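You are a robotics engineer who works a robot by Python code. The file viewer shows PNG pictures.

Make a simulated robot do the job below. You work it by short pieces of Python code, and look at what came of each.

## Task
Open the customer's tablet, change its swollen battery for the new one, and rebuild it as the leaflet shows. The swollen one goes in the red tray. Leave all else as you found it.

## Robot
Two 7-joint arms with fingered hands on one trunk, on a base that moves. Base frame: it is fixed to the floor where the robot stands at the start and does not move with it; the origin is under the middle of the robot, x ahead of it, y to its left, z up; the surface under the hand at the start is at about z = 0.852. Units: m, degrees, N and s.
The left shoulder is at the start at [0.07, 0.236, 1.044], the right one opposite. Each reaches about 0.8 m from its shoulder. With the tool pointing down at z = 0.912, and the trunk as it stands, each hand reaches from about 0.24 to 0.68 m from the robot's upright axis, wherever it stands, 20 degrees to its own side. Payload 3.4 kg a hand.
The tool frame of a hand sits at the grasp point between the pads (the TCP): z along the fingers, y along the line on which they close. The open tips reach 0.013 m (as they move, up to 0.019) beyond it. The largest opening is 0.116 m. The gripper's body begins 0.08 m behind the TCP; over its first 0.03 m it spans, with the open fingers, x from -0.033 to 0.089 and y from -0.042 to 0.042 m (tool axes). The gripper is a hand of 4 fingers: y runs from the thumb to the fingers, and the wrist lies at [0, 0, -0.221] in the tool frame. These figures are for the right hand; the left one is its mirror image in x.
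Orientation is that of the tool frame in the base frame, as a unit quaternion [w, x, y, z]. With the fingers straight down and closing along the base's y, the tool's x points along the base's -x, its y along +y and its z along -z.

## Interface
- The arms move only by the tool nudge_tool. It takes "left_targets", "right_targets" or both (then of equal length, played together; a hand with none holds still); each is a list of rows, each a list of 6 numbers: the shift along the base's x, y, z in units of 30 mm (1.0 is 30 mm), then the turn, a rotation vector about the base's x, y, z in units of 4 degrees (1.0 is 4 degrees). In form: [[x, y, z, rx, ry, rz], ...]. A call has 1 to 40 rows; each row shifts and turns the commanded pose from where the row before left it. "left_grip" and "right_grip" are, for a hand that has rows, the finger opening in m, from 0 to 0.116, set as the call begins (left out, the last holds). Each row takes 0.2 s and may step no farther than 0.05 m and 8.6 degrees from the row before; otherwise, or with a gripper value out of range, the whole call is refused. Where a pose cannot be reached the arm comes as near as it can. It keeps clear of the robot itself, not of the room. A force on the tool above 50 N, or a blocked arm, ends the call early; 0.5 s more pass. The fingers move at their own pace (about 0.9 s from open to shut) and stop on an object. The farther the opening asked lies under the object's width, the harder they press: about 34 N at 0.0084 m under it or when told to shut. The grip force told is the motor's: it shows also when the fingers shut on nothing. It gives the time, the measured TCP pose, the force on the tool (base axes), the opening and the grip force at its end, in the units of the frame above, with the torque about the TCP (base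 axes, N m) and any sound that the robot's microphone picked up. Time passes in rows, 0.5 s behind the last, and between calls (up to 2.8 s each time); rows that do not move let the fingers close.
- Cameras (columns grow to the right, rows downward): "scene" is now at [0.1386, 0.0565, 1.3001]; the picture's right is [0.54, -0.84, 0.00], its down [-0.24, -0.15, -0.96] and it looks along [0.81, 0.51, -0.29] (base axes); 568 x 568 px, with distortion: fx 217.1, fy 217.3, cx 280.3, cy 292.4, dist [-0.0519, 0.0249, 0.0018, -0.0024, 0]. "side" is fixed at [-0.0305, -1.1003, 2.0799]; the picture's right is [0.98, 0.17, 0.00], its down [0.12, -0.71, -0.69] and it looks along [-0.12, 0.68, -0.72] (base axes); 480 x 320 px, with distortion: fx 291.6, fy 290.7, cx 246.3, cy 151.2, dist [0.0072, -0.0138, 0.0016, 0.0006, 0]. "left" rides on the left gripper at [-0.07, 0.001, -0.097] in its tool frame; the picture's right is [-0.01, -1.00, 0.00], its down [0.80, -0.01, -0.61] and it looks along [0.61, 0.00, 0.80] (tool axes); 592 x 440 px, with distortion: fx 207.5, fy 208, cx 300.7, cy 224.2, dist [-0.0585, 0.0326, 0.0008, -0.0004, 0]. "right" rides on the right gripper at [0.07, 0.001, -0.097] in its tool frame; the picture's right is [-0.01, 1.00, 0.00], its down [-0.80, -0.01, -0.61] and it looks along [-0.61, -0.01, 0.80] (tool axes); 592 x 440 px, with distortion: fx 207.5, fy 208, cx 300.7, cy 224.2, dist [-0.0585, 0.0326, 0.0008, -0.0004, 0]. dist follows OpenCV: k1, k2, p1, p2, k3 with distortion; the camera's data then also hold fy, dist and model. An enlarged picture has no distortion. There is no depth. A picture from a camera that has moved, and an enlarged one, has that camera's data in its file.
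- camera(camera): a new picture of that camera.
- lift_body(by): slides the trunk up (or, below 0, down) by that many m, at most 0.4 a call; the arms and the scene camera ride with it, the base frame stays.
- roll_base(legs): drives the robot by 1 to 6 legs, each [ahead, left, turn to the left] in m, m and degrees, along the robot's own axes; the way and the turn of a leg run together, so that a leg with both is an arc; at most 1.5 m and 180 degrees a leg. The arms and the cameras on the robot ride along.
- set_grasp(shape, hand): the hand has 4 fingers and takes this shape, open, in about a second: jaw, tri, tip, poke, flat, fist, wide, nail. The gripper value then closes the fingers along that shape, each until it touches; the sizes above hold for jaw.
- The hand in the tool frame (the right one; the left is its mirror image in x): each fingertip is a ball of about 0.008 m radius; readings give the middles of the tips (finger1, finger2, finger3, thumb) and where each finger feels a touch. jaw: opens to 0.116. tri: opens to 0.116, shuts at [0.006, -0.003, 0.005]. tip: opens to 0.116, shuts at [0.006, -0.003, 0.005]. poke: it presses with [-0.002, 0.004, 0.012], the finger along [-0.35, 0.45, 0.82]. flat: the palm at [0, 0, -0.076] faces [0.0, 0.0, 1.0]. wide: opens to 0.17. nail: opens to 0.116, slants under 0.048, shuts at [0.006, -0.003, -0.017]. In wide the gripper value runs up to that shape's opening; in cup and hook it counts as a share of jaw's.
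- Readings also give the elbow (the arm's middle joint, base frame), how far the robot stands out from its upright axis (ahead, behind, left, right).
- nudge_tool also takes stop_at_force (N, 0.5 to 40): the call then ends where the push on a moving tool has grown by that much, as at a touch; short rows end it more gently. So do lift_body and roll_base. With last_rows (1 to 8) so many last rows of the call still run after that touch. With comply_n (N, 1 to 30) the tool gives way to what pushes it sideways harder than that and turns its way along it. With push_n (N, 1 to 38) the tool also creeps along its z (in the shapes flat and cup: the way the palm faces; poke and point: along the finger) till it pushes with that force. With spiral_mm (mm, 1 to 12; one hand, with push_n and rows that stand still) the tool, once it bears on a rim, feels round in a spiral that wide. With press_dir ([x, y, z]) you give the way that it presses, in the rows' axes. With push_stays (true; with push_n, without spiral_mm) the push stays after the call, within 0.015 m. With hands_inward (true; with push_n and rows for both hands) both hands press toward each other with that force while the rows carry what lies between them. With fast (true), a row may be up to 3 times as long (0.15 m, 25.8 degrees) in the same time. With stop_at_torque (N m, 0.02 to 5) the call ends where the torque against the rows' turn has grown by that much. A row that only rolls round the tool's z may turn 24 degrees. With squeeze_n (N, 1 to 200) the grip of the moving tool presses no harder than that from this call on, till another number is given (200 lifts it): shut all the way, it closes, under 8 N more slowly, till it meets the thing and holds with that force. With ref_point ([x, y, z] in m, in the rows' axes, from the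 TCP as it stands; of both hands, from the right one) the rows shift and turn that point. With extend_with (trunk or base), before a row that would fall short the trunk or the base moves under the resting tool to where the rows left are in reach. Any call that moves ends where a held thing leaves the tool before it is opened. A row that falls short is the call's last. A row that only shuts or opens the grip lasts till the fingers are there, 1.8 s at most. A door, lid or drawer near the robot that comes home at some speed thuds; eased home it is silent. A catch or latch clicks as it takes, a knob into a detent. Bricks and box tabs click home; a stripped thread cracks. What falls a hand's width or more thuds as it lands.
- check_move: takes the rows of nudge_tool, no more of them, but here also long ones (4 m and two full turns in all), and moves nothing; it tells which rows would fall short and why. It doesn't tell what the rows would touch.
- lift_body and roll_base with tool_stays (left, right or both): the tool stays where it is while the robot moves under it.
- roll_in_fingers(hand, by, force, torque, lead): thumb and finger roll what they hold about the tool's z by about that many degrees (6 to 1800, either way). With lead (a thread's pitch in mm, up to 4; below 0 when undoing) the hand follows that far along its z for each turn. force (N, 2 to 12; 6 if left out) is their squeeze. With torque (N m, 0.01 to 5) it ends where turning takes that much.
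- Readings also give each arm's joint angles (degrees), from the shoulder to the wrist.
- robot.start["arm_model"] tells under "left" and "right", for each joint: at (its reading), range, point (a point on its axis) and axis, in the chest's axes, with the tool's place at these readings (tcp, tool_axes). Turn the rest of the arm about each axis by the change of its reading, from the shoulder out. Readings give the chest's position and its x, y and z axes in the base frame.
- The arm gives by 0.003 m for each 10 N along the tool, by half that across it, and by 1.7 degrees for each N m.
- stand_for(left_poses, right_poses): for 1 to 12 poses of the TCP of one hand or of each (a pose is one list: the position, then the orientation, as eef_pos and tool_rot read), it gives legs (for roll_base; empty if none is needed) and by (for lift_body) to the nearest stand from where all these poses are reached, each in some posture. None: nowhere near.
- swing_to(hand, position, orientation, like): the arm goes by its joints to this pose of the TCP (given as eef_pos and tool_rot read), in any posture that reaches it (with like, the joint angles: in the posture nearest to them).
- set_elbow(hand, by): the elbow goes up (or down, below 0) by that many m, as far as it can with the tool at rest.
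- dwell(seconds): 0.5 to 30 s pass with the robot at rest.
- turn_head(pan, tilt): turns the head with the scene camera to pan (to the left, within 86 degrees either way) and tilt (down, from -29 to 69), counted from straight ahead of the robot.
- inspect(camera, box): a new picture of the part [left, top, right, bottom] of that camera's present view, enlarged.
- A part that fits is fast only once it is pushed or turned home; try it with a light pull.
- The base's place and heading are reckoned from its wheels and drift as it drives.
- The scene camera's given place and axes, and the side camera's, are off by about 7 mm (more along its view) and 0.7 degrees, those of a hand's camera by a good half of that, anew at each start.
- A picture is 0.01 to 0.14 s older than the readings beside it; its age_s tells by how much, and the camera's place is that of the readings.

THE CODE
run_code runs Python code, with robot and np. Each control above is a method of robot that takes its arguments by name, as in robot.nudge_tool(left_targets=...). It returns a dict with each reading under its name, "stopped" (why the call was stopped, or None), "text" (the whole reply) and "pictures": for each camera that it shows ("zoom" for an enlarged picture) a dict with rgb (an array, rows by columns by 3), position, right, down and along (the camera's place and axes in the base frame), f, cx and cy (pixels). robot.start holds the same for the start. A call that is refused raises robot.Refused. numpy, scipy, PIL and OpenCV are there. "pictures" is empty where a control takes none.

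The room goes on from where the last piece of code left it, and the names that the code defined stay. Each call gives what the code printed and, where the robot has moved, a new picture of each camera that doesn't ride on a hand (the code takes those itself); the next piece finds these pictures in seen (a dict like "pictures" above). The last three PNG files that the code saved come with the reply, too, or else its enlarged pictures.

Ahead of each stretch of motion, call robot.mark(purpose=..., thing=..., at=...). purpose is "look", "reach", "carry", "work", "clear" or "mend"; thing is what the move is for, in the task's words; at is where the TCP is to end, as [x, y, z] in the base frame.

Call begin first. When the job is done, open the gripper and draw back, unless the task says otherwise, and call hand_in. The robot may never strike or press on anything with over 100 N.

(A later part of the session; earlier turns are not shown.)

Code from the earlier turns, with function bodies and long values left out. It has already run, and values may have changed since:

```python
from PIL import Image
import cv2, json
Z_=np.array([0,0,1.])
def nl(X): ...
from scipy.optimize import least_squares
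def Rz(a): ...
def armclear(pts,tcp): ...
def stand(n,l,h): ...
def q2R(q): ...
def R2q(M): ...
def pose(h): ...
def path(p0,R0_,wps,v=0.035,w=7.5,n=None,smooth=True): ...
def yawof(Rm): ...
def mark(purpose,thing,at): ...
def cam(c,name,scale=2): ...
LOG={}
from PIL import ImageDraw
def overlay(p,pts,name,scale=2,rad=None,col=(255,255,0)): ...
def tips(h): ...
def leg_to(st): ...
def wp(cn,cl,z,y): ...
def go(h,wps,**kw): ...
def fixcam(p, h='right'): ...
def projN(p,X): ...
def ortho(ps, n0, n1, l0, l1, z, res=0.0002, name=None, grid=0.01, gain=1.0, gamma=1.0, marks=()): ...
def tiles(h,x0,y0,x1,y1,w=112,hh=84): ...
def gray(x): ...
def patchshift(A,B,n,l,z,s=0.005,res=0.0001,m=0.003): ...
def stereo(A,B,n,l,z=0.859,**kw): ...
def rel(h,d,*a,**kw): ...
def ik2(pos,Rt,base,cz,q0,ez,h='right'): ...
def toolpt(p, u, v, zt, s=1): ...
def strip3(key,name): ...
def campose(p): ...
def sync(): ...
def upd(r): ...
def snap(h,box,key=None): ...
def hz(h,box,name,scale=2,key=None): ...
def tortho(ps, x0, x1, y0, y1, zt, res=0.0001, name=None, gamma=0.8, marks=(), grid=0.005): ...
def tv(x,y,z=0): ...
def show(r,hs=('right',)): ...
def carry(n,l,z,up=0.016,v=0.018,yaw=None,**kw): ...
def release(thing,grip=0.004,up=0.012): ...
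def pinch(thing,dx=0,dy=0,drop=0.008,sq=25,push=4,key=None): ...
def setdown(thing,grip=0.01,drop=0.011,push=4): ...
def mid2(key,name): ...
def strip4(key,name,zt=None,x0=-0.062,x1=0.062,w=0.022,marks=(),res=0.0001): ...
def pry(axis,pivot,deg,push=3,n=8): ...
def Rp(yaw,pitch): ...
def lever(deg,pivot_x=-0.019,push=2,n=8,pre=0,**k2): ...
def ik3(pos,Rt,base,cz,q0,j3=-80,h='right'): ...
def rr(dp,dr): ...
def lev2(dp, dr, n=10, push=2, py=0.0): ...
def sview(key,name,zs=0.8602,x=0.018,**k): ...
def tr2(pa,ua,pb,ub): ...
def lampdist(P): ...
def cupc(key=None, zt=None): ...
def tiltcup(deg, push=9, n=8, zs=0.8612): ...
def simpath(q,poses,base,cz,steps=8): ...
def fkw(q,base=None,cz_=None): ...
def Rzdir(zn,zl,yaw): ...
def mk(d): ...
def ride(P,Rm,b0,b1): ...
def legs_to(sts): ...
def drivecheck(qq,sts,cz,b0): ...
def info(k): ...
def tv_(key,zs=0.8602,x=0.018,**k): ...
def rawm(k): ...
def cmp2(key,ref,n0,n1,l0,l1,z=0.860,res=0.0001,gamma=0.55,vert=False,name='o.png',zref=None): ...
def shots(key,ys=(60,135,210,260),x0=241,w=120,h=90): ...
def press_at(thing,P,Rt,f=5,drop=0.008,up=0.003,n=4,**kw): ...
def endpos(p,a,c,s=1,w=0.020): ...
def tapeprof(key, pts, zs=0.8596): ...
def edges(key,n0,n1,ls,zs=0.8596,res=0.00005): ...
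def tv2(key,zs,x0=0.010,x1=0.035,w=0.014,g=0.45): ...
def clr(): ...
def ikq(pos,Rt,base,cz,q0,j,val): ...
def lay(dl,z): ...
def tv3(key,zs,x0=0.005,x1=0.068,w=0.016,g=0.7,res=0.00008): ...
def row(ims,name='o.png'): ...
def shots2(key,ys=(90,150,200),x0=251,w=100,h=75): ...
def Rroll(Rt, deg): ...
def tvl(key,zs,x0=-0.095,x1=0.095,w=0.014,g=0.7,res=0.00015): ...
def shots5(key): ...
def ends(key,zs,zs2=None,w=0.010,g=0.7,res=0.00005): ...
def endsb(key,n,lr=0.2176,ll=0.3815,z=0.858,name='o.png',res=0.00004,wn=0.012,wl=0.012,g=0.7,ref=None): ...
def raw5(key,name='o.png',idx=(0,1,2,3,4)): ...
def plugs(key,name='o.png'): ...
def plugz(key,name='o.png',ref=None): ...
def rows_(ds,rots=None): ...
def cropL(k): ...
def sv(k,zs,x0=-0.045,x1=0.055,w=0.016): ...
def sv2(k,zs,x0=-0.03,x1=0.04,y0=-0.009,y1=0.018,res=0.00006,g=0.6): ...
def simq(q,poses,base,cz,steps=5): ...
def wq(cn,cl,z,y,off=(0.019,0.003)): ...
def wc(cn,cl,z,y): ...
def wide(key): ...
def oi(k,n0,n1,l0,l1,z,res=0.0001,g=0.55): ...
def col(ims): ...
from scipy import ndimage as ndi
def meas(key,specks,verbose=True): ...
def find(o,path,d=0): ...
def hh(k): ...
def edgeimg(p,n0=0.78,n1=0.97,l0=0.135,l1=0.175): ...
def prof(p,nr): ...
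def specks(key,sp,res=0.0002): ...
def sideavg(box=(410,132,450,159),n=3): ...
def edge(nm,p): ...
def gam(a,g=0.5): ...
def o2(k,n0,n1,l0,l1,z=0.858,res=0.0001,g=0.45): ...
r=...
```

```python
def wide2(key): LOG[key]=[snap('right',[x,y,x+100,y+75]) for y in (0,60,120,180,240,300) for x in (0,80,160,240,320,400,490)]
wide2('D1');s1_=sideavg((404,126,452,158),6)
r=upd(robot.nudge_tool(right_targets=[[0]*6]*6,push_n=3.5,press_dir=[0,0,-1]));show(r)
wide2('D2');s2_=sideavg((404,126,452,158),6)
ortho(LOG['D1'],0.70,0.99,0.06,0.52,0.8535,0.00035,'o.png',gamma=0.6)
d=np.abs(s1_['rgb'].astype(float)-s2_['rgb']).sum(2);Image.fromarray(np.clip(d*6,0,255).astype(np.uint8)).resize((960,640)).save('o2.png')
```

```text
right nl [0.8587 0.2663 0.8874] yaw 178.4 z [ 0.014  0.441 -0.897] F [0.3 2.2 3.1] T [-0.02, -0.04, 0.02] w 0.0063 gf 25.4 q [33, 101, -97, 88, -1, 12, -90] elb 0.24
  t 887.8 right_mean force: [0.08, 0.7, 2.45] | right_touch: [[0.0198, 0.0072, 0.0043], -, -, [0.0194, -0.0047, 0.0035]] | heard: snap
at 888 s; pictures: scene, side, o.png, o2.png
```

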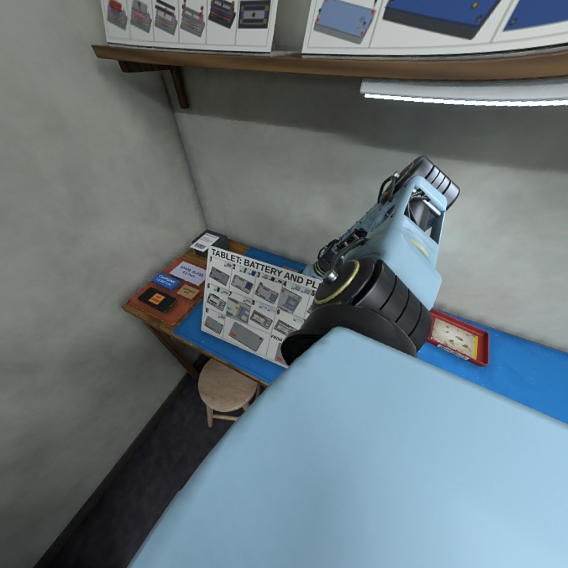

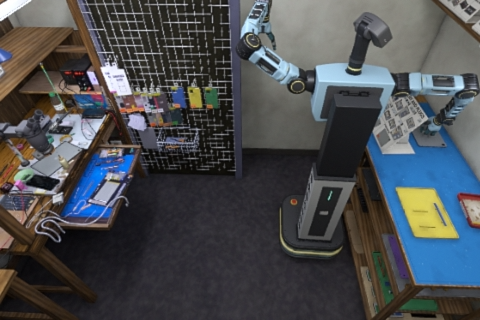

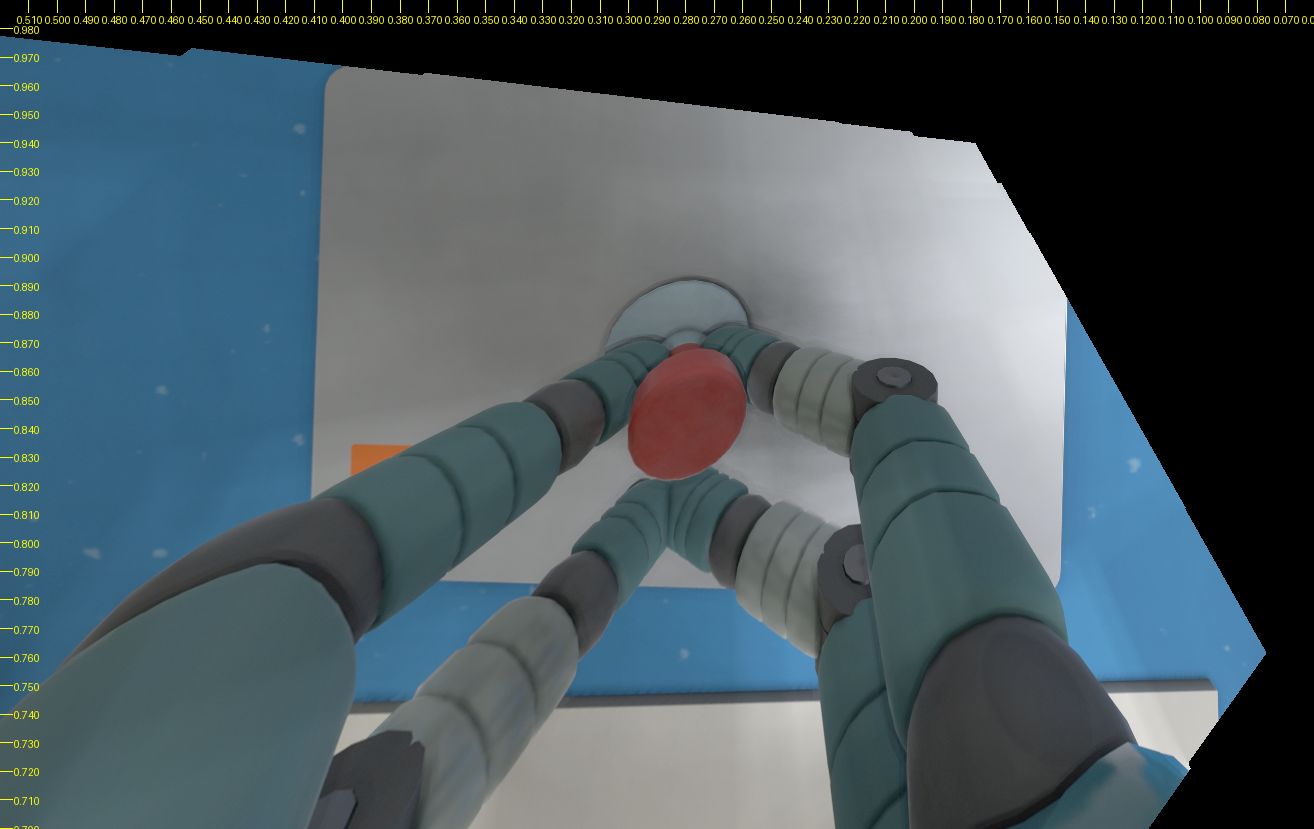

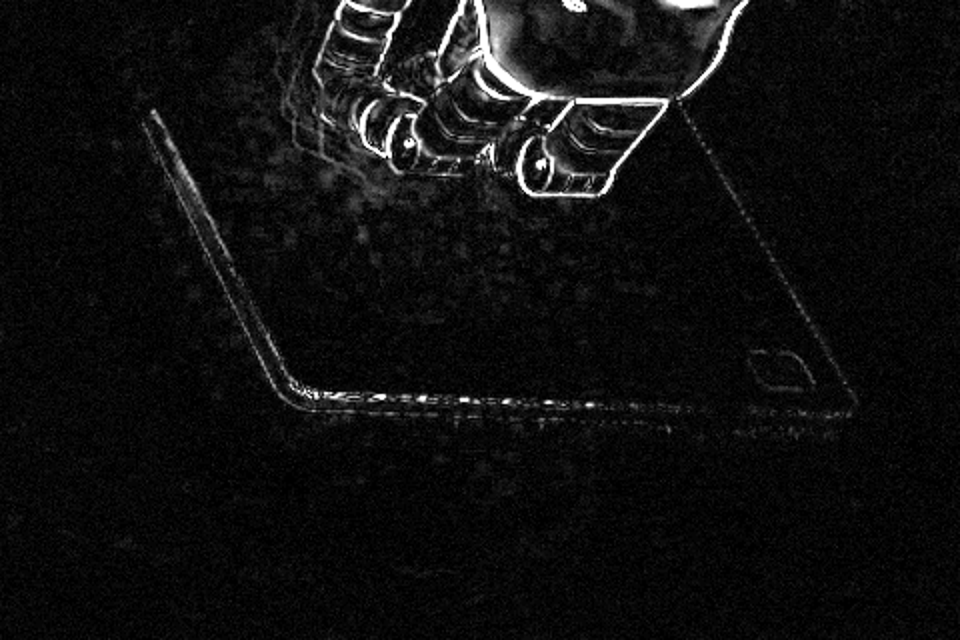

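```python
def shift1d(a,b,axis):
    # shift of b relative to a along axis (px), by gradients
    a=ndi.gaussian_filter(a,1.5);b=ndi.gaussian_filter(b,1.5);g=np.gradient((a+b)/2,axis=axis)
    g0=g.mean(1-axis);d0=(a-b).mean(1-axis)
    g_=g.ravel();A=np.c_[g_,np.ones_like(g_),a.ravel()];x=np.linalg.lstsq(A,(a-b).ravel(),rcond=None)[0];return x[0]
res=0.0001
def patch(p,n0,n1,l0,l1,z): return ortho(p,n0,n1,l0,l1,z,res).astype(float)[...,0]
print('side camera, unloaded minus pressed (mm, outward from the camera = up)')
for l in (0.17,0.20,0.23,0.26):
    a=patch([s2_],0.800,0.816,l,l+0.025,0.853);c=patch([s1_],0.800,0.816,l,l+0.025,0.853);print(' near edge l=%.2f dn %.3f'%(l+0.012,-shift1d(a,c,0)*0.1))
for n in (0.815,0.85,0.885,0.92):
    a=patch([s2_],n,n+0.03,0.152,0.168,0.853);c=patch([s1_],n,n+0.03,0.152,0.168,0.853);print(' right edge n=%.2f dl %.3f'%(n+0.015,-shift1d(a,c,1)*0.1))
for l in (0.17,0.20,0.23,0.26):
    a=patch([s2_],0.965,0.985,l,l+0.025,0.853);c=patch([s1_],0.965,0.985,l,l+0.025,0.853);print(' far edge l=%.2f dn %.3f'%(l+0.012,-shift1d(a,c,0)*0.1))
spk=[(0.9452,0.4152),(0.9228,0.4142),(0.8752,0.4268),(0.8362,0.4152),(0.8537,0.4635),(0.7968,0.4640),(0.8272,0.1228),(0.8107,0.1378),(0.7612,0.2802)]
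def specksz(key,sp,res=0.0001):
    out=[]
    for n,l in sp:
        Rr=ndi.gaussian_filter(ortho(LOG[key],n-0.005,n+0.005,l-0.005,l+0.005,0.8535,res).astype(float)[...,0],3)
        sub=Rr-np.median(Rr);sub[:,88:]=0;sub=np.clip(sub-0.35*sub.max(),0,None);cy,cx=ndi.center_of_mass(sub);out.append((n+0.005-(cy+.5)*res,l+0.005-(cx+.5)*res))
    return np.array(out)
A1,A2=specksz('D1',spk),specksz('D2',spk);print(((A1-A2)*1e3).round(2))
Hm,_=cv2.findHomography(A1.astype(np.float32)*1000,A2.astype(np.float32)*1000,0)
def mapp(n,l): v=Hm@[n*1000,l*1000,1];return v[:2]/v[2]/1000
print('resid',np.array([mapp(*a)-c for a,c in zip(A1,A2)]).round(5)*1e3)
def edgepos(key,n,l,axis,w=0.005,h=0.004):
    im=ortho(LOG[key],n-(w if axis==1 else h),n+(w if axis==1 else h),l-(h if axis==1 else w),l+(h if axis==1 else w),0.8535,0.00005).astype(float)[...,0]
    pr_=im.mean(1-axis);g=np.abs(np.gradient(ndi.gaussian_filter1d(pr_,3)));i=g[8:-8].argmax()+8;s=np.arange(max(i-14,0),min(i+15,len(g)));ww=np.clip(g[s]-0.3*g[i],0,None);x=(s*ww).sum()/ww.sum()+.5
    return (n,l+h-x*0.00005) if axis==1 else (n+h-x*0.00005,l)
c1=nl(fixcam(LOG['D1'][0])['position']);c2=nl(fixcam(LOG['D2'][0])['position']);print(c1,c2)
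for nm,n,l,ax in (('left',0.945,0.4065,1),('left',0.92,0.4075,1),('left',0.87,0.409,1),('left',0.83,0.4105,1),('near',0.7865,0.355,0),('near',0.7845,0.28,0),('right',0.86,0.147,1),('right',0.82,0.148,1),('right',0.80,0.1485,1)):
    e1=edgepos('D1',n,l,ax);e2=edgepos('D2',n,l,ax);m=mapp(*e1);print(nm,n,l,'unloaded-pressed %.3f mm'%((m[ax]-e2[ax])*1e3))
```

```text
side camera, unloaded minus pressed (mm, outward from the camera = up)
 near edge l=0.18 dn 0.182
 near edge l=0.21 dn 0.071
 near edge l=0.24 dn 0.188
 near edge l=0.27 dn 0.115
 right edge n=0.83 dl 0.117
 right edge n=0.86 dl 0.100
 right edge n=0.90 dl 0.039
 right edge n=0.94 dl -0.007
 far edge l=0.18 dn -0.045
 far edge l=0.21 dn -0.080
 far edge l=0.24 dn -0.082
 far edge l=0.27 dn -0.047
[[ 0.15 -1.01]
 [ 0.16 -1.02]
 [ 0.32 -1.09]
 [ 0.87  1.05]
 [ 0.42 -1.29]
 [ 0.77 -1.16]
 [-0.05 -0.53]
 [ 0.02 -0.49]
 [ 0.39 -0.61]]
resid [[ 0.09 -0.13]
 [-0.02 -0.2 ]
 [-0.11 -0.31]
 [ 0.29  1.67]
 [-0.16 -0.31]
 [-0.07 -0.33]
 [-0.07  0.08]
 [ 0.01  0.04]
 [ 0.03 -0.51]]
[0.9261 0.2182 0.9768] [0.9256 0.2191 0.9759]
left 0.945 0.4065 unloaded-pressed -0.358 mm
left 0.92 0.4075 unloaded-pressed -0.362 mm
left 0.87 0.409 unloaded-pressed -0.364 mm
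left 0.83 0.4105 unloaded-pressed -0.380 mm
near 0.7865 0.355 unloaded-pressed -0.286 mm
near 0.7845 0.28 unloaded-pressed -0.250 mm
right 0.86 0.147 unloaded-pressed -0.065 mm
right 0.82 0.148 unloaded-pressed -0.067 mm
right 0.8 0.1485 unloaded-pressed -0.066 mm
at 888 s; pictures: none, as the robot has not moved
```

```python
keep=[0,1,2,4,5,6,7,8]
Hm,_=cv2.findHomography(A1[keep].astype(np.float32)*1000,A2[keep].astype(np.float32)*1000,0)
print('resid',(np.array([mapp(*a)-c for a,c in zip(A1[keep],A2[keep])])*1e3).round(2).tolist())
for nm,n,l,ax in (('left',0.945,0.4065,1),('left',0.92,0.4075,1),('left',0.87,0.409,1),('left',0.83,0.4105,1),('near',0.7865,0.355,0),('near',0.7845,0.28,0),('right',0.86,0.147,1),('right',0.82,0.148,1),('right',0.80,0.1485,1)):
    e1=edgepos('D1',n,l,ax);e2=edgepos('D2',n,l,ax);m=mapp(*e1)
    # expected change from the camera's own move for an edge 9 mm above the mat
    def app(c,X): return c[ax]+(X-c[ax])*(c[2]-0.8535)/(c[2]-0.8625)
    X=c2[ax]+(e2[ax]-c2[ax])*(c2[2]-0.8625)/(c2[2]-0.8535);ex=app(c1,X)-e2[ax]
    gain=(X-c2[ax])/(c2[2]-0.8625)*1.08
    d=(m[ax]-e2[ax]-ex)*1e3;print(nm,n,l,'shift %.3f  => rise %.3f mm'%(d,d/gain))
```

```text
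resid [[0.03, 0.02], [-0.01, 0.01], [-0.02, -0.02], [-0.05, -0.07], [0.07, 0.07], [0.0, -0.0], [0.02, 0.01], [-0.04, -0.02]]
left 0.945 0.4065 shift -0.147  => rise -0.088 mm
left 0.92 0.4075 shift -0.097  => rise -0.058 mm
left 0.87 0.409 shift 0.009  => rise 0.005 mm
left 0.83 0.4105 shift 0.081  => rise 0.048 mm
near 0.7865 0.355 shift -0.264  => rise 0.214 mm
near 0.7845 0.28 shift -0.286  => rise 0.229 mm
right 0.86 0.147 shift -0.087  => rise 0.138 mm
right 0.82 0.148 shift -0.137  => rise 0.220 mm
right 0.8 0.1485 shift -0.160  => rise 0.259 mm
at 888 s; pictures: none, as the robot has not moved
```

```python
def cov(k,n,l,z=0.859):
    p=LOG[k];p=p if isinstance(p,list) else [p]
    return ortho(p,n-0.003,n+0.003,l-0.003,l+0.003,z,0.001).min(axis=2).min()>0
for nm,(n,l) in dict(tab=(0.817,0.355),rightend=(0.815,0.257),lead=(0.86,0.246)).items():
    o=[]
    for k in LOG:
        v=LOG[k];v=v if isinstance(v,list) else [v]
        if 'pose' not in v[0] or k[0] in 'CDc': continue
        try:
            if cov(k,n,l): o.append('%s%s'%(k,nl(fixcam(v[0])['position']).round(3).tolist()))
        except Exception as e: pass
    print(nm,' '.join(o));print()
```

```text
tab h2[0.924, 0.267, 1.024] h3[0.923, 0.268, 0.988] o1[0.945, 0.254, 1.059] o1z[0.945, 0.254, 1.059] t0[0.945, 0.254, 1.059] x1f[0.912, 0.228, 0.974] s21[0.858, -0.096, 1.065] n1[0.821, 0.292, 0.953] n2[0.82, 0.294, 0.946] n2m[0.82, 0.294, 0.946] n3[0.826, 0.307, 0.956] n3m[0.826, 0.307, 0.956] n4[0.829, 0.312, 0.959] n4m[0.829, 0.312, 0.959] n5[0.828, 0.311, 0.967] n6m[0.822, 0.24, 1.047] k1[0.893, 0.377, 0.951] k2[0.893, 0.376, 0.945] k2m[0.893, 0.376, 0.945] k3m[0.892, 0.375, 0.946] k4[0.879, 0.375, 0.954] k4m[0.879, 0.375, 0.954] k5[0.837, 0.432, 0.952] k6[0.834, 0.436, 0.946] k6m[0.834, 0.436,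 0.946] k7[0.836, 0.436, 0.947] k7m[0.836, 0.436, 0.947] k8[0.834, 0.439, 0.948] k8m[0.834, 0.439, 0.948] k9[0.835, 0.439, 0.946] k9m[0.835, 0.439, 0.946] k10[0.832, 0.438, 0.945] k11[0.832, 0.429, 0.952] k12[0.836, 0.423, 0.957] k13[0.838, 0.417, 0.964] k14[0.842, 0.421, 0.965] k15[0.833, 0.413, 0.966] k16[0.833, 0.413, 0.966] k17[0.821, 0.437, 0.955] k18[0.821, 0.434, 0.949] k19[0.82, 0.433, 0.959] k20[0.82, 0.433, 0.959] k21[0.87, 0.38, 0.952] k22[0.868, 0.378, 0.945] k23[0.87, 0.377, 0.955] B2[0.93, 0.3, 0.992] nb4[0.936, 0.29, 1.023] nb4t[0.936, 0.29, 1.023] nb5[0.928, 0.299, 0.986] nb6[0.928, 0.298, 0.982] nb7[0.929, 0.298, 0.98] nb8[0.927, 0.299, 0.979] u4[0.919, 0.375, 1.001] u4t[0.919, 0.375, 1.001] u5[0.893, 0.375, 0.953] u6[0.89, 0.377, 0.949] u7[0.894, 0.377, 0.961] u8[0.889, 0.379, 0.959] u9[0.887, 0.38, 0.948] u10[0.888, 0.379, 0.954] u11[0.92, 0.377, 0.946] u12[0.901, 0.376, 0.947] v3[0.819, 0.258, 1.029] v3t[0.819, 0.258, 1.029] v4[0.818, 0.258, 1.012] v5[0.816, 0.277, 0.995] v6[0.818, 0.297, 0.964] v7[0.817, 0.3, 0.957] v8[0.816, 0.3, 0.948] v9[0.814, 0.301, 0.953] v10[0.815, 0.229, 0.95] F1[0.948, 0.215, 1.114]

rightend h2[0.924, 0.267, 1.024] h3[0.923, 0.268, 0.988] o1[0.945, 0.254, 1.059] o1z[0.945, 0.254, 1.059] t0[0.945, 0.254, 1.059] b1[0.945, 0.209, 0.985] x1f[0.912, 0.228, 0.974] t2[0.912, 0.228, 0.974] t3[0.91, 0.205, 0.994] t4[0.922, 0.233, 0.982] s21[0.858, -0.096, 1.065] n7[0.85, -0.009, 0.948] k5[0.837, 0.432, 0.952] k6[0.834, 0.436, 0.946] k7[0.836, 0.436, 0.947] k8[0.834, 0.439, 0.948] k9[0.835, 0.439, 0.946] k10[0.832, 0.438, 0.945] k11[0.832, 0.429, 0.952] k12[0.836, 0.423, 0.957] k13[0.838, 0.417, 0.964] k14[0.842, 0.421, 0.965] k15[0.833, 0.413, 0.966] k17[0.821, 0.437, 0.955] k18[0.821, 0.434, 0.949] k19[0.82, 0.433, 0.959] B1[0.88,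 0.314, 0.997] B2[0.93, 0.3, 0.992] nb4[0.936, 0.29, 1.023] nb4t[0.936, 0.29, 1.023] nb5[0.928, 0.299, 0.986] nb6[0.928, 0.298, 0.982] nb7[0.929, 0.298, 0.98] nb8[0.927, 0.299, 0.979] u4[0.919, 0.375, 1.001] v1[0.85, -0.009, 0.945] v3[0.819, 0.258, 1.029] v3t[0.819, 0.258, 1.029] v4[0.818, 0.258, 1.012] v10[0.815, 0.229, 0.95] z4[0.948, 0.218, 0.957] F1[0.948, 0.215, 1.114]

lead h2[0.924, 0.267, 1.024] h3[0.923, 0.268, 0.988] o1[0.945, 0.254, 1.059] o1z[0.945, 0.254, 1.059] t0[0.945, 0.254, 1.059] b1[0.945, 0.209, 0.985] b2[0.945, 0.212, 0.955] b3[0.944, 0.211, 0.951] b4[0.943, 0.211, 0.95] b5[0.943, 0.211, 0.949] b6[0.944, 0.211, 0.957] x1f[0.912, 0.228, 0.974] t2[0.912, 0.228, 0.974] t3[0.91, 0.205, 0.994] g1[0.877, 0.219, 0.955] g2[0.877, 0.222, 0.948] g3[0.876, 0.22, 0.956] l1[0.856, 0.179, 0.955] l2[0.855, 0.177, 0.95] l3[0.856, 0.176, 0.955] l4[0.855, 0.183, 0.954] l5[0.857, 0.176, 0.957] l6[0.857, 0.178, 0.949] l7[0.86, 0.177, 0.955] l8[0.857, 0.172, 0.949] l9[0.858, 0.173, 0.949] l10[0.856, 0.179, 0.953] l11[0.86, 0.172, 0.948] l12[0.86, 0.173, 0.948] l13[0.858, 0.173, 0.956] l14[0.856, 0.194, 0.955] l15[0.857, 0.193, 0.949] l16[0.857, 0.192, 0.952] t4[0.922, 0.233, 0.982] s21[0.858, -0.096, 1.065] n7[0.85, -0.009, 0.948] k5[0.837, 0.432, 0.952] k6[0.834, 0.436, 0.946] k7[0.836, 0.436, 0.947] k8[0.834, 0.439, 0.948] k9[0.835, 0.439, 0.946] k10[0.832, 0.438, 0.945] k11[0.832, 0.429, 0.952] k12[0.836, 0.423, 0.957] k14[0.842, 0.421, 0.965] k17[0.821, 0.437, 0.955] k18[0.821, 0.434, 0.949] k19[0.82, 0.433, 0.959] B1[0.88, 0.314, 0.997] B2[0.93, 0.3, 0.992] nb4[0.936, 0.29, 1.023] nb4t[0.936, 0.29, 1.023] nb5[0.928, 0.299, 0.986] nb6[0.928, 0.298, 0.982] nb7[0.929, 0.298, 0.98] nb8[0.927, 0.299, 0.979] v1[0.85, -0.009, 0.945] v3[0.819, 0.258, 1.029] v3t[0.819, 0.258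, 1.029] w3[0.93, 0.21, 1.063] w3t[0.93, 0.21, 1.063] d3[0.88, 0.195, 0.953] d4[0.86, 0.198, 0.954] d5[0.861, 0.197, 0.951] d6[0.861, 0.196, 0.95] d7[0.861, 0.196, 0.949] d8[0.861, 0.196, 0.949] d9[0.86, 0.197, 0.958] d10[0.86, 0.161, 0.955] d11[0.858, 0.163, 0.946] z4[0.948, 0.218, 0.957] F1[0.948, 0.215, 1.114]
at 888 s; pictures: none, as the robot has not moved
```

```python
col([o2('b2',0.796,0.886,0.195,0.275,res=0.00012),o2('b1',0.796,0.886,0.195,0.275,res=0.00012)]).save('o.png')
col([o2('z4',0.80,0.89,0.199,0.279,res=0.00012),o2('F1',0.80,0.89,0.199,0.279,res=0.00012)]).save('o2.png')
row([Image.open('o.png'),Image.open('o2.png')],'o.png')
col([o2('l1',0.845,0.873,0.20,0.26,res=0.00006),o2('d9',0.849,0.877,0.204,0.264,res=0.00006),o2('d10',0.849,0.877,0.204,0.264,res=0.00006)]).save('o2.png')
```

```text
at 888 s; pictures: o.png, o2.png
```

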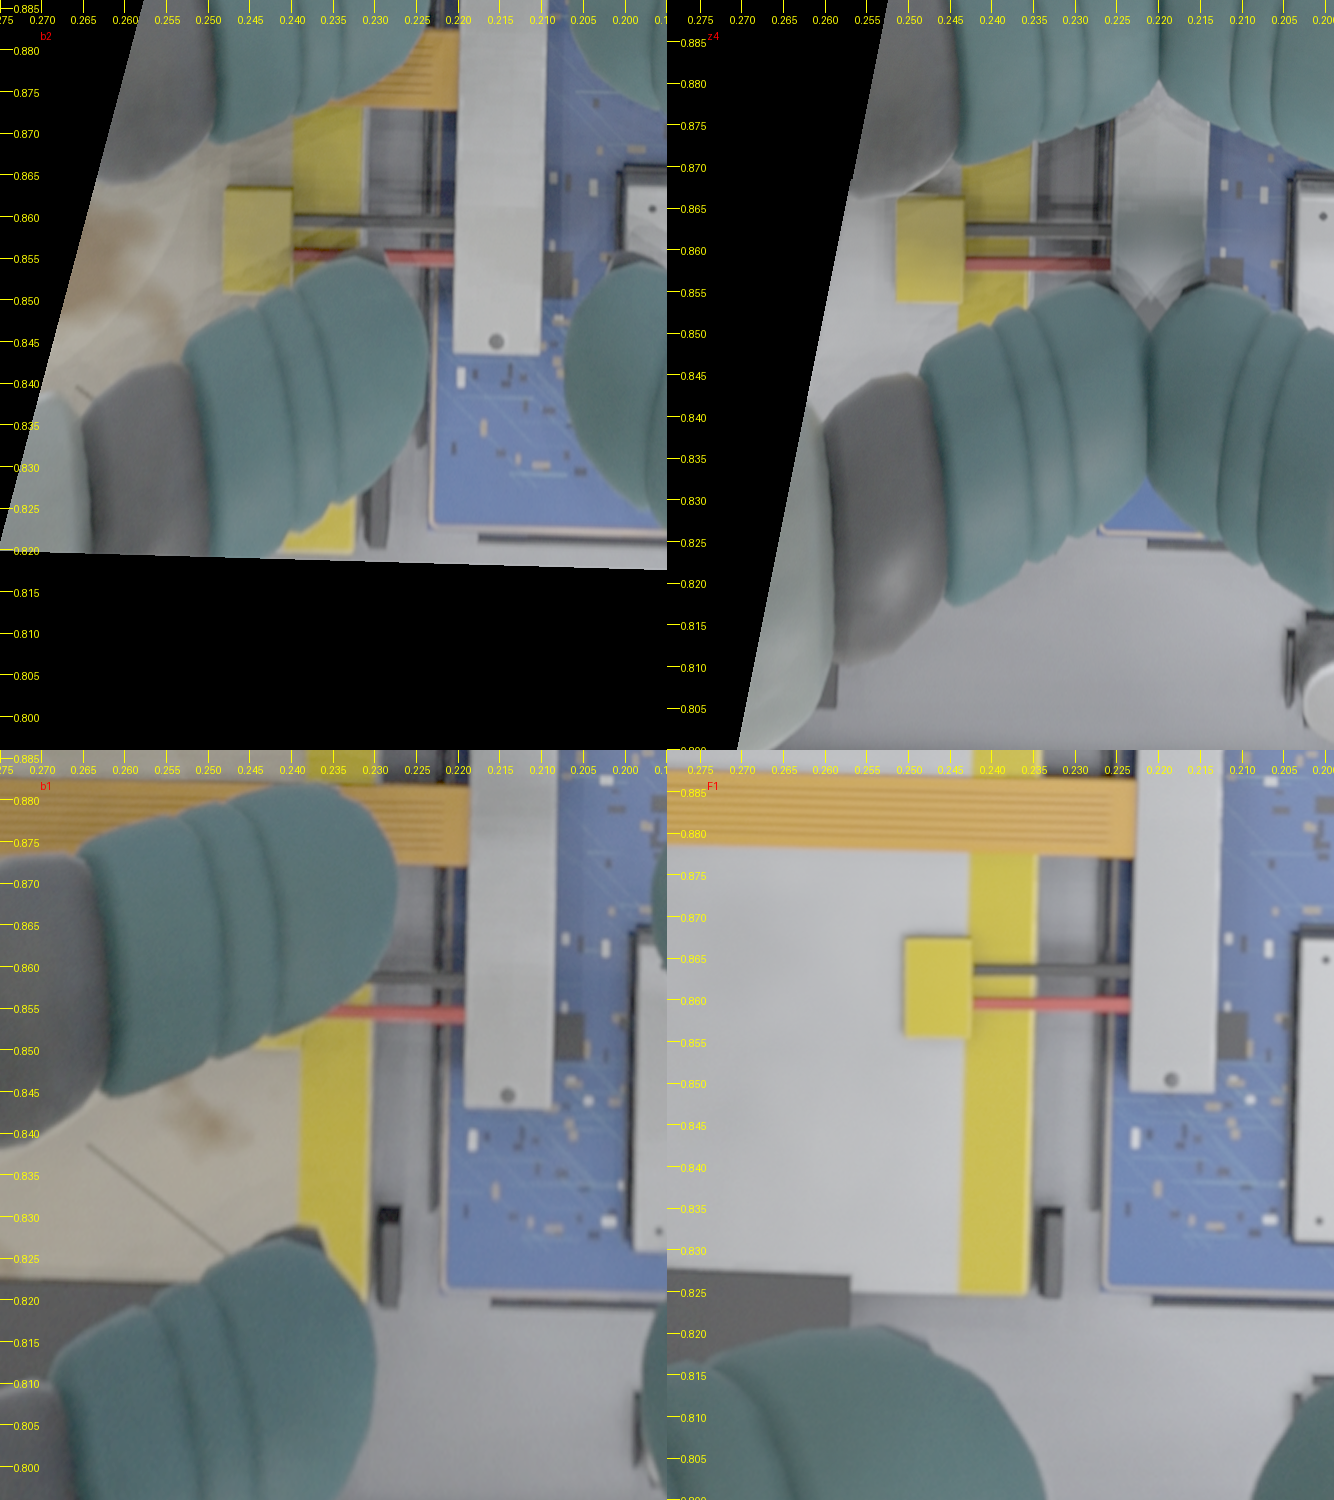

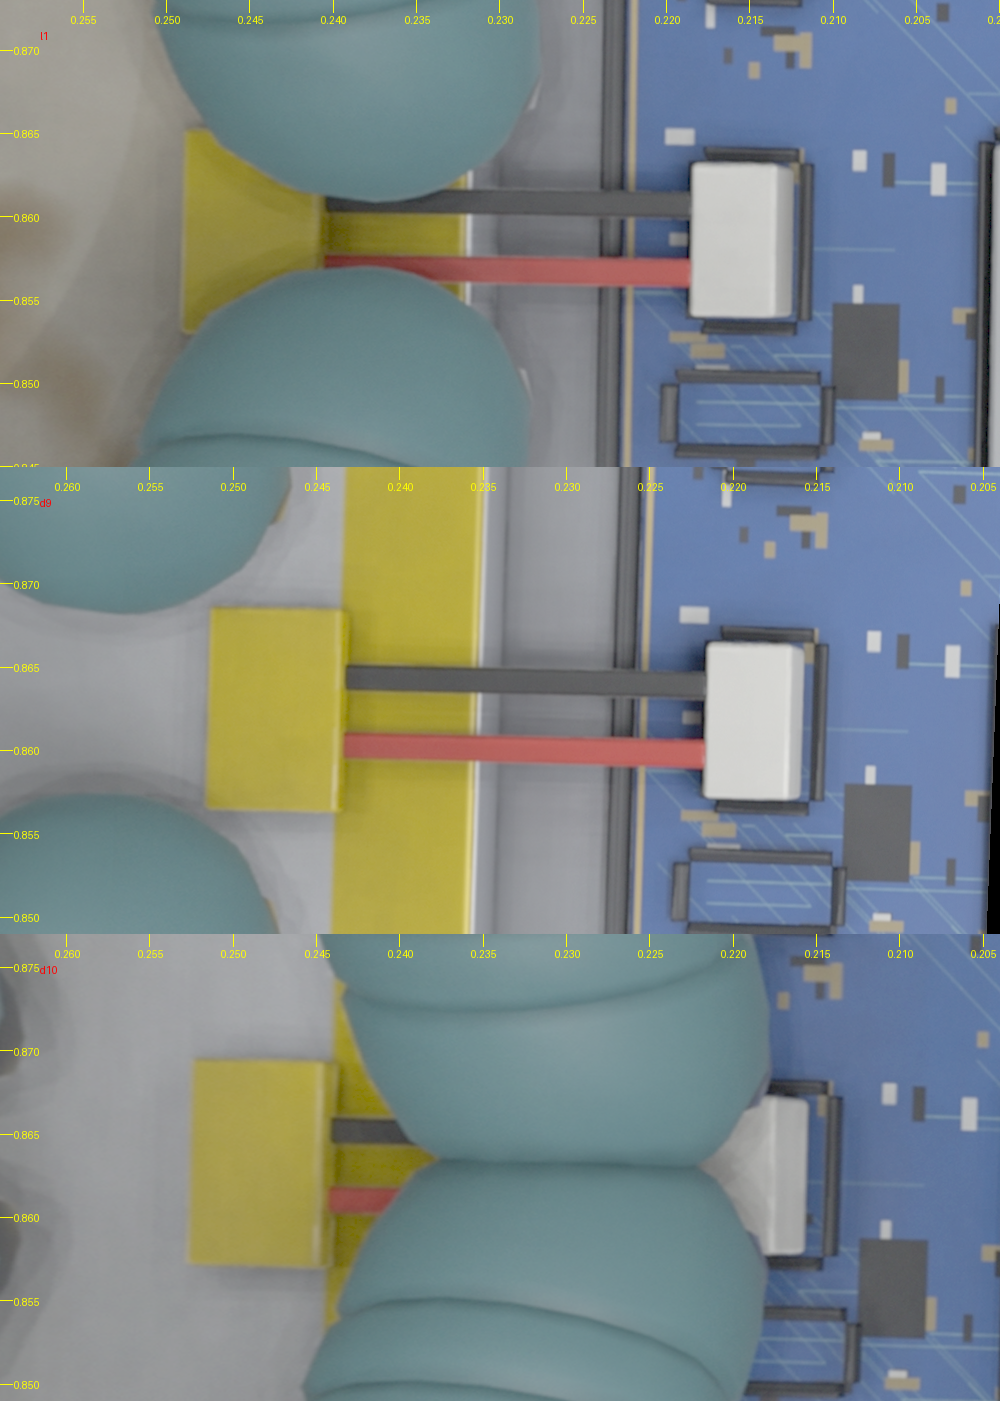

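```python
def o3(k,dn=0,dl=0): return o2(k,0.798+dn,0.836+dn,0.338+dl,0.372+dl,z=0.859,res=0.00009,g=0.4)
col([row_ for row_ in []] or [Image.new('RGB',(1,1))])
A=[o3('t0',-0.004,-0.003),o3('x1f',-0.002,-0.002),o3('n1',0.003,0),o3('n2',0.003,0)]
B_=[o3('F1'),o3('v10',0.001,0.002),o3('v9',0.001,0.002),o3('v8',0.001,0.002)]
row(A,'o.png');row(B_,'o2.png');col([Image.open('o.png').copy(),Image.open('o2.png').copy()]).save('o.png')
row([gam(LOG['v10'][i]['rgb'],0.45) for i in range(len(LOG['v10']))][4:7],'o2.png')
for i,p_ in enumerate(LOG['v10']): print(i,p_['f'],p_['cx'],p_['cy'])
```

```text
0 994.2 422.1 1099.1
1 994.2 151.2 1099.1
2 983.9 420.8 749.8
3 982.8 152.6 749.4
4 1008.5 423.2 415.5
5 1007.6 150.2 415.6
6 1011.2 423.2 70.0
7 1009.4 150.6 70.0
at 888 s; pictures: o.png, o2.png
```

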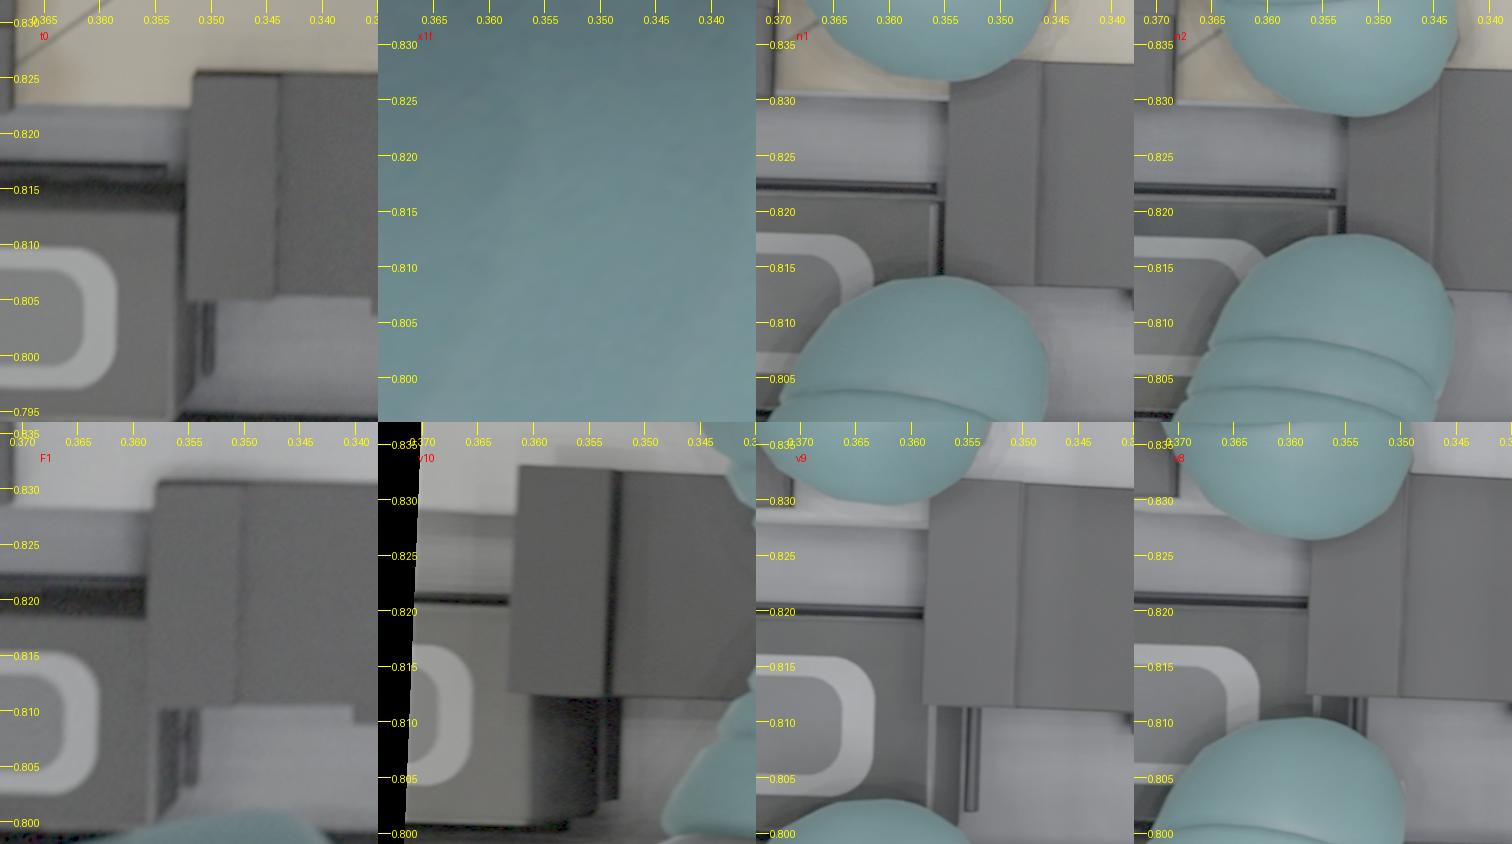

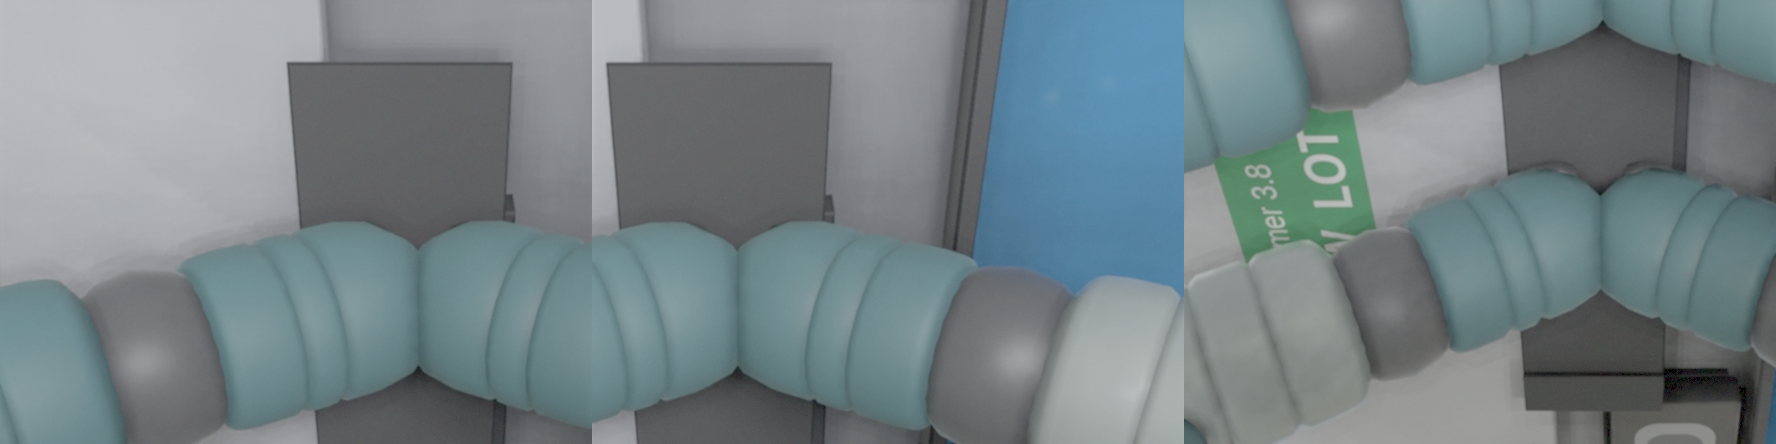

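```python
res=0.00004;ZB=0.857
def loc(k,n,l,w,kind,dark=False):
    p=LOG[k];p=p if isinstance(p,list) else [p]
    for it in range(3):
        im=ortho(p,n-w,n+w,l-w,l+w,ZB,res).astype(float);a=ndi.gaussian_filter(im[...,0] if kind!='b' else im[...,2],2)
        if dark: a=-a
        a=a-np.median(a);a=np.clip(a-0.45*a.max(),0,None)
        lab,nn=ndi.label(a>0);c0=np.array(a.shape)/2
        best=min(range(1,nn+1),key=lambda i:np.linalg.norm(np.array(ndi.center_of_mass(lab==i))-c0)-0.01*(lab==i).sum())
        cy,cx=ndi.center_of_mass(np.minimum(a,0.25*a.max())*(lab==best));n,l=n+w-(cy+.5)*res,l+w-(cx+.5)*res
    return np.array([n,l])
def T2B(k,x,y):
    v=LOG[k];v=v if isinstance(v,list) else [v];P,Rm=v[0]['pose'];return nl(P+Rm@np.array([x/1e3,y/1e3,(ZB-P[2])/Rm[2,2]]))[:2]
F_={'z12':dict(bar=(28.1,10.5),w1=(25.2,16.2),w2=(-12.3,6.6),w3=(-13.4,11.4),w4=(-20.5,6.5),w5=(-36.6,-4.7),dF=(26.3,0.6),dN=(-31.9,-0.3)),
    'b2':dict(bar=(27.9,10.3),w1=(25.1,16.0),w2=(-12.1,6.8),w3=(-13.2,11.7),w4=(-20.3,6.8),w5=(-36.5,-3.9),dF=(25.7,0.5),dN=(-32.1,0.3)),
    'b1':dict(bar=(27.0,8.3),w1=(24.3,14.1),w2=(-13.3,5.3),w3=(-14.3,10.2),w4=(-21.5,5.3),w5=(-37.8,-5.3),dF=(25.2,-1.6),dN=(-32.4,-1.3))}
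M={}
for k in F_:
    M[k]={f:loc(k,*T2B(k,*v),0.0019,'r',dark=f[0]=='d') for f,v in F_[k].items()}
fs=['bar','w1','w2','w3','w4','w5']
def aff(k,ref='b2'):
    A=np.array([M[k][f] for f in fs]);B=np.array([M[ref][f] for f in fs]);c=A.mean(0)
    def model(x,P):
        d=(P-c)*1e3;Rr=np.array([[np.cos(x[2]),-np.sin(x[2])],[np.sin(x[2]),np.cos(x[2])]]);return c+((1+x[3])*d@Rr.T+x[:2])/1e3
    s=least_squares(lambda x:((model(x,A)-B)*1e3).ravel(),np.zeros(4));print(k,'fit',s.x.round(4),'res',np.abs(s.fun).max().round(3));return (lambda P:model(s.x,np.atleast_2d(P))[0]),1+s.x[3]
Q={}
for k in F_:
    m,sc=aff(k);v=LOG[k];v=v if isinstance(v,list) else [v];c=nl(fixcam(v[0])['position'])
    Q[k]=dict(c=m(c[:2]),H=(c[2]-ZB)*sc,dF=m(M[k]['dF']),dN=m(M[k]['dN']));print('  ',{a:np.round(np.array(b_)*1e3,2).tolist() for a,b_ in Q[k].items()})
for d in ('dF','dN'):
    for h in (0.0050,0.0055,0.0060):
        X={k:Q[k]['c']+(Q[k][d]-Q[k]['c'])*(1-h/Q[k]['H']) for k in Q};print(d,h,{k:((X[k]-X['b2'])*1e3).round(3).tolist() for k in X})
```

```text
z12 fit [-3.7112 -2.6009  0.0002 -0.0046] res 2.569
   {'c': [943.99, 212.61], 'H': 107.2, 'dF': [902.07, 214.53], 'dN': [844.18, 216.24]}
b2 fit [0. 0. 0. 0.] res 0.0
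   {'c': [944.68, 212.15], 'H': 98.2, 'dF': [901.87, 214.17], 'dN': [843.96, 215.47]}
b1 fit [ 0.9784  1.9095 -0.0086 -0.0025] res 2.546
   {'c': [945.4, 209.89], 'H': 127.98, 'dF': [902.29, 214.63], 'dN': [844.84, 216.24]}
dF 0.005 {'z12': [-0.023, 0.366], 'b2': [0.0, 0.0], 'b1': [-0.074, 0.374]}
dF 0.0055 {'z12': [-0.046, 0.367], 'b2': [0.0, 0.0], 'b1': [-0.124, 0.366]}
dF 0.006 {'z12': [-0.068, 0.369], 'b2': [0.0, 0.0], 'b1': [-0.173, 0.357]}
dN 0.005 {'z12': [-0.251, 0.775], 'b2': [0.0, 0.0], 'b1': [-0.314, 0.695]}
dN 0.0055 {'z12': [-0.298, 0.775], 'b2': [0.0, 0.0], 'b1': [-0.434, 0.687]}
dN 0.006 {'z12': [-0.345, 0.775], 'b2': [0.0, 0.0], 'b1': [-0.554, 0.679]}
at 888 s; pictures: none, as the robot has not moved
```

```python
for f in fs: print(f,{k:((M[k][f]-M[k]['bar'])*1e3).round(2).tolist() for k in M})
import itertools
bad=[f for f in fs if max(np.linalg.norm((M[a][f]-M[a]['bar'])-(M[b_][f]-M[b_]['bar'])) for a,b_ in itertools.combinations(M,2))>0.0016];print(bad)
fs=[f for f in fs if f not in bad]
Q={}
for k in F_:
    m,sc=aff(k);v=LOG[k];v=v if isinstance(v,list) else [v];c=nl(fixcam(v[0])['position'])
    Q[k]=dict(c=m(c[:2]),H=(c[2]-ZB)*sc,dF=m(M[k]['dF']),dN=m(M[k]['dN']));print('  ',{a:np.round(np.array(b_)*1e3,2).tolist() for a,b_ in Q[k].items()})
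for d in ('dF','dN'):
    for h in (0.004,0.0045,0.0050,0.0055):
        X={k:Q[k]['c']+(Q[k][d]-Q[k]['c'])*(1-h/Q[k]['H']) for k in Q};print(d,h,{k:((X[k]-X['b2'])*1e3).round(3).tolist() for k in X})
```

```text
bar {'z12': [0.0, 0.0], 'b2': [0.0, 0.0], 'b1': [0.0, 0.0]}
w1 {'z12': [-2.91, -5.69], 'b2': [-2.87, -5.68], 'b1': [-2.86, -5.68]}
w2 {'z12': [-40.26, 4.41], 'b2': [-40.63, 7.27], 'b1': [-40.19, 4.09]}
w3 {'z12': [-41.5, -0.41], 'b2': [-41.17, -0.64], 'b1': [-41.35, -0.74]}
w4 {'z12': [-48.52, 4.65], 'b2': [-48.29, 4.33], 'b1': [-48.49, 4.24]}
w5 {'z12': [-64.55, 15.93], 'b2': [-64.19, 15.4], 'b1': [-64.57, 15.34]}
['w2']
z12 fit [-3.6168 -3.1132  0.0063 -0.0069] res 0.063
   {'c': [943.89, 212.52], 'H': 106.95, 'dF': [902.06, 214.18], 'dN': [844.29, 215.54]}
b2 fit [0. 0. 0. 0.] res 0.0
   {'c': [944.68, 212.15], 'H': 98.2, 'dF': [901.87, 214.17], 'dN': [843.96, 215.47]}
b1 fit [ 1.0775  1.3884 -0.0025 -0.0048] res 0.035
   {'c': [945.32, 209.82], 'H': 127.68, 'dF': [902.28, 214.28], 'dN': [844.96, 215.55]}
dF 0.004 {'z12': [0.01, 0.025], 'b2': [0.0, 0.0], 'b1': [0.016, 0.053]}
dF 0.0045 {'z12': [-0.012, 0.027], 'b2': [0.0, 0.0], 'b1': [-0.034, 0.046]}
dF 0.005 {'z12': [-0.034, 0.03], 'b2': [0.0, 0.0], 'b1': [-0.083, 0.039]}
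dF 0.0055 {'z12': [-0.057, 0.032], 'b2': [0.0, 0.0], 'b1': [-0.132, 0.032]}
dN 0.004 {'z12': [-0.041, 0.09], 'b2': [0.0, 0.0], 'b1': [0.045, 0.033]}
dN 0.0045 {'z12': [-0.089, 0.093], 'b2': [0.0, 0.0], 'b1': [-0.075, 0.027]}
dN 0.005 {'z12': [-0.136, 0.096], 'b2': [0.0, 0.0], 'b1': [-0.195, 0.021]}
dN 0.0055 {'z12': [-0.183, 0.099], 'b2': [0.0, 0.0], 'b1': [-0.315, 0.016]}
at 888 s; pictures: none, as the robot has not moved
```

```python
def o4(k,dn=0,dl=0):
    v=LOG[k];v=v if isinstance(v,list) else [v];c=nl(fixcam(v[0])['position'])
    im=o2(k,0.799+dn,0.833+dn,0.246+dl,0.276+dl,z=0.859,res=0.00008,g=0.5)
    ImageDraw.Draw(im).text((40,45),'tn %.2f tl %.2f'%((c[0]-0.825)/(c[2]-0.859),(c[1]-0.257)/(c[2]-0.859)),fill=(255,0,0));return im
A=[o4('t0',-0.004,-0.003),o4('b1',-0.004,-0.003),o4('t3',-0.002,-0.003),o4('t4',-0.002,-0.003)]
B_=[o4('F1'),o4('v10'),o4('z4',-0.001),o4('t2',-0.002,-0.003)]
row(A,'o.png');row(B_,'o2.png');col([Image.open('o.png').copy(),Image.open('o2.png').copy()]).save('o.png');Image.new('RGB',(8,8)).save('o2.png')
```

```text
at 888 s; pictures: o.png, o2.png
```

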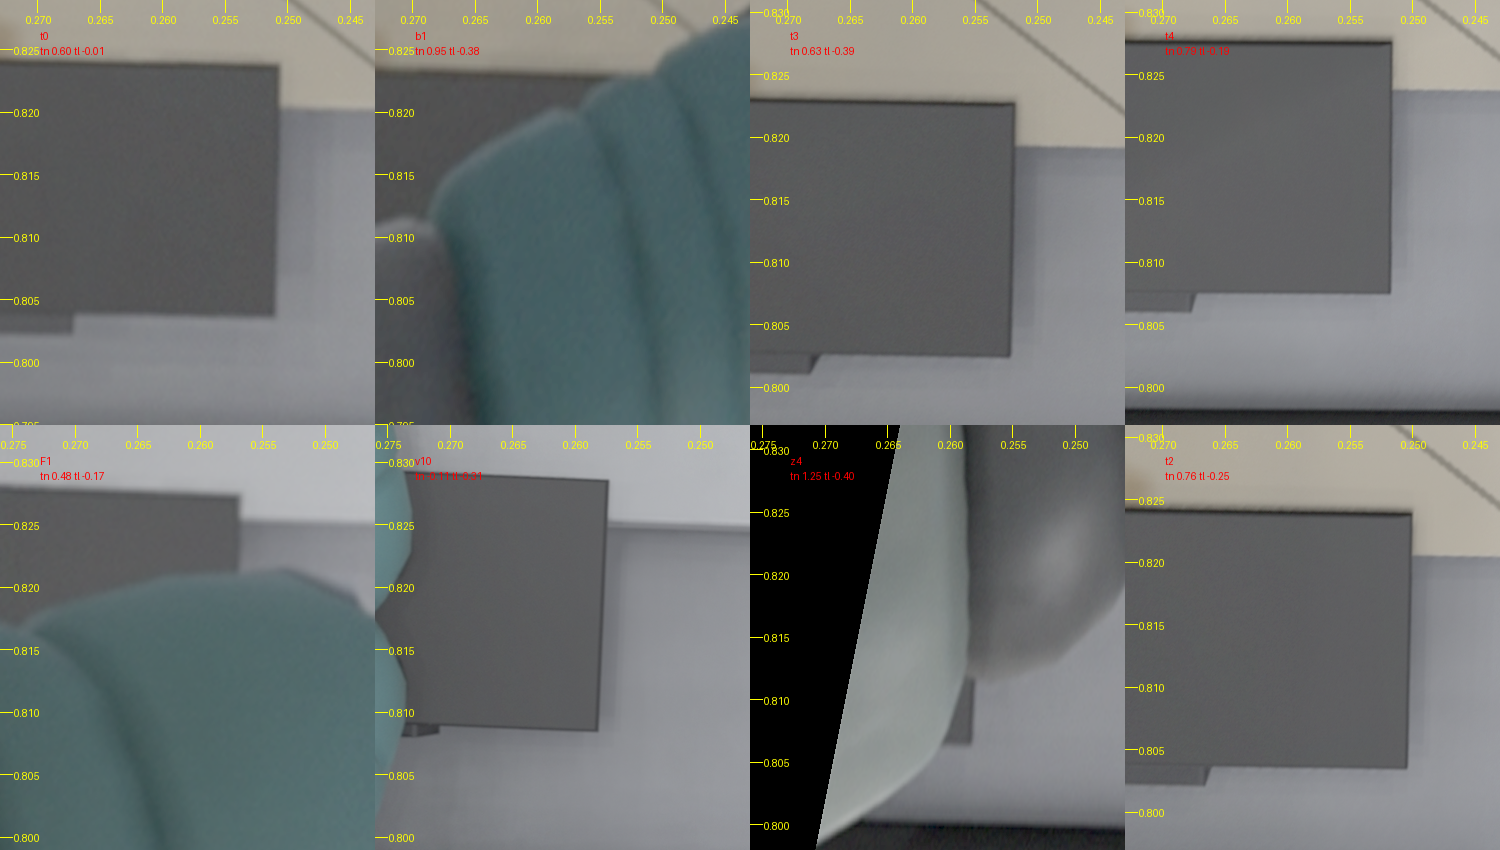

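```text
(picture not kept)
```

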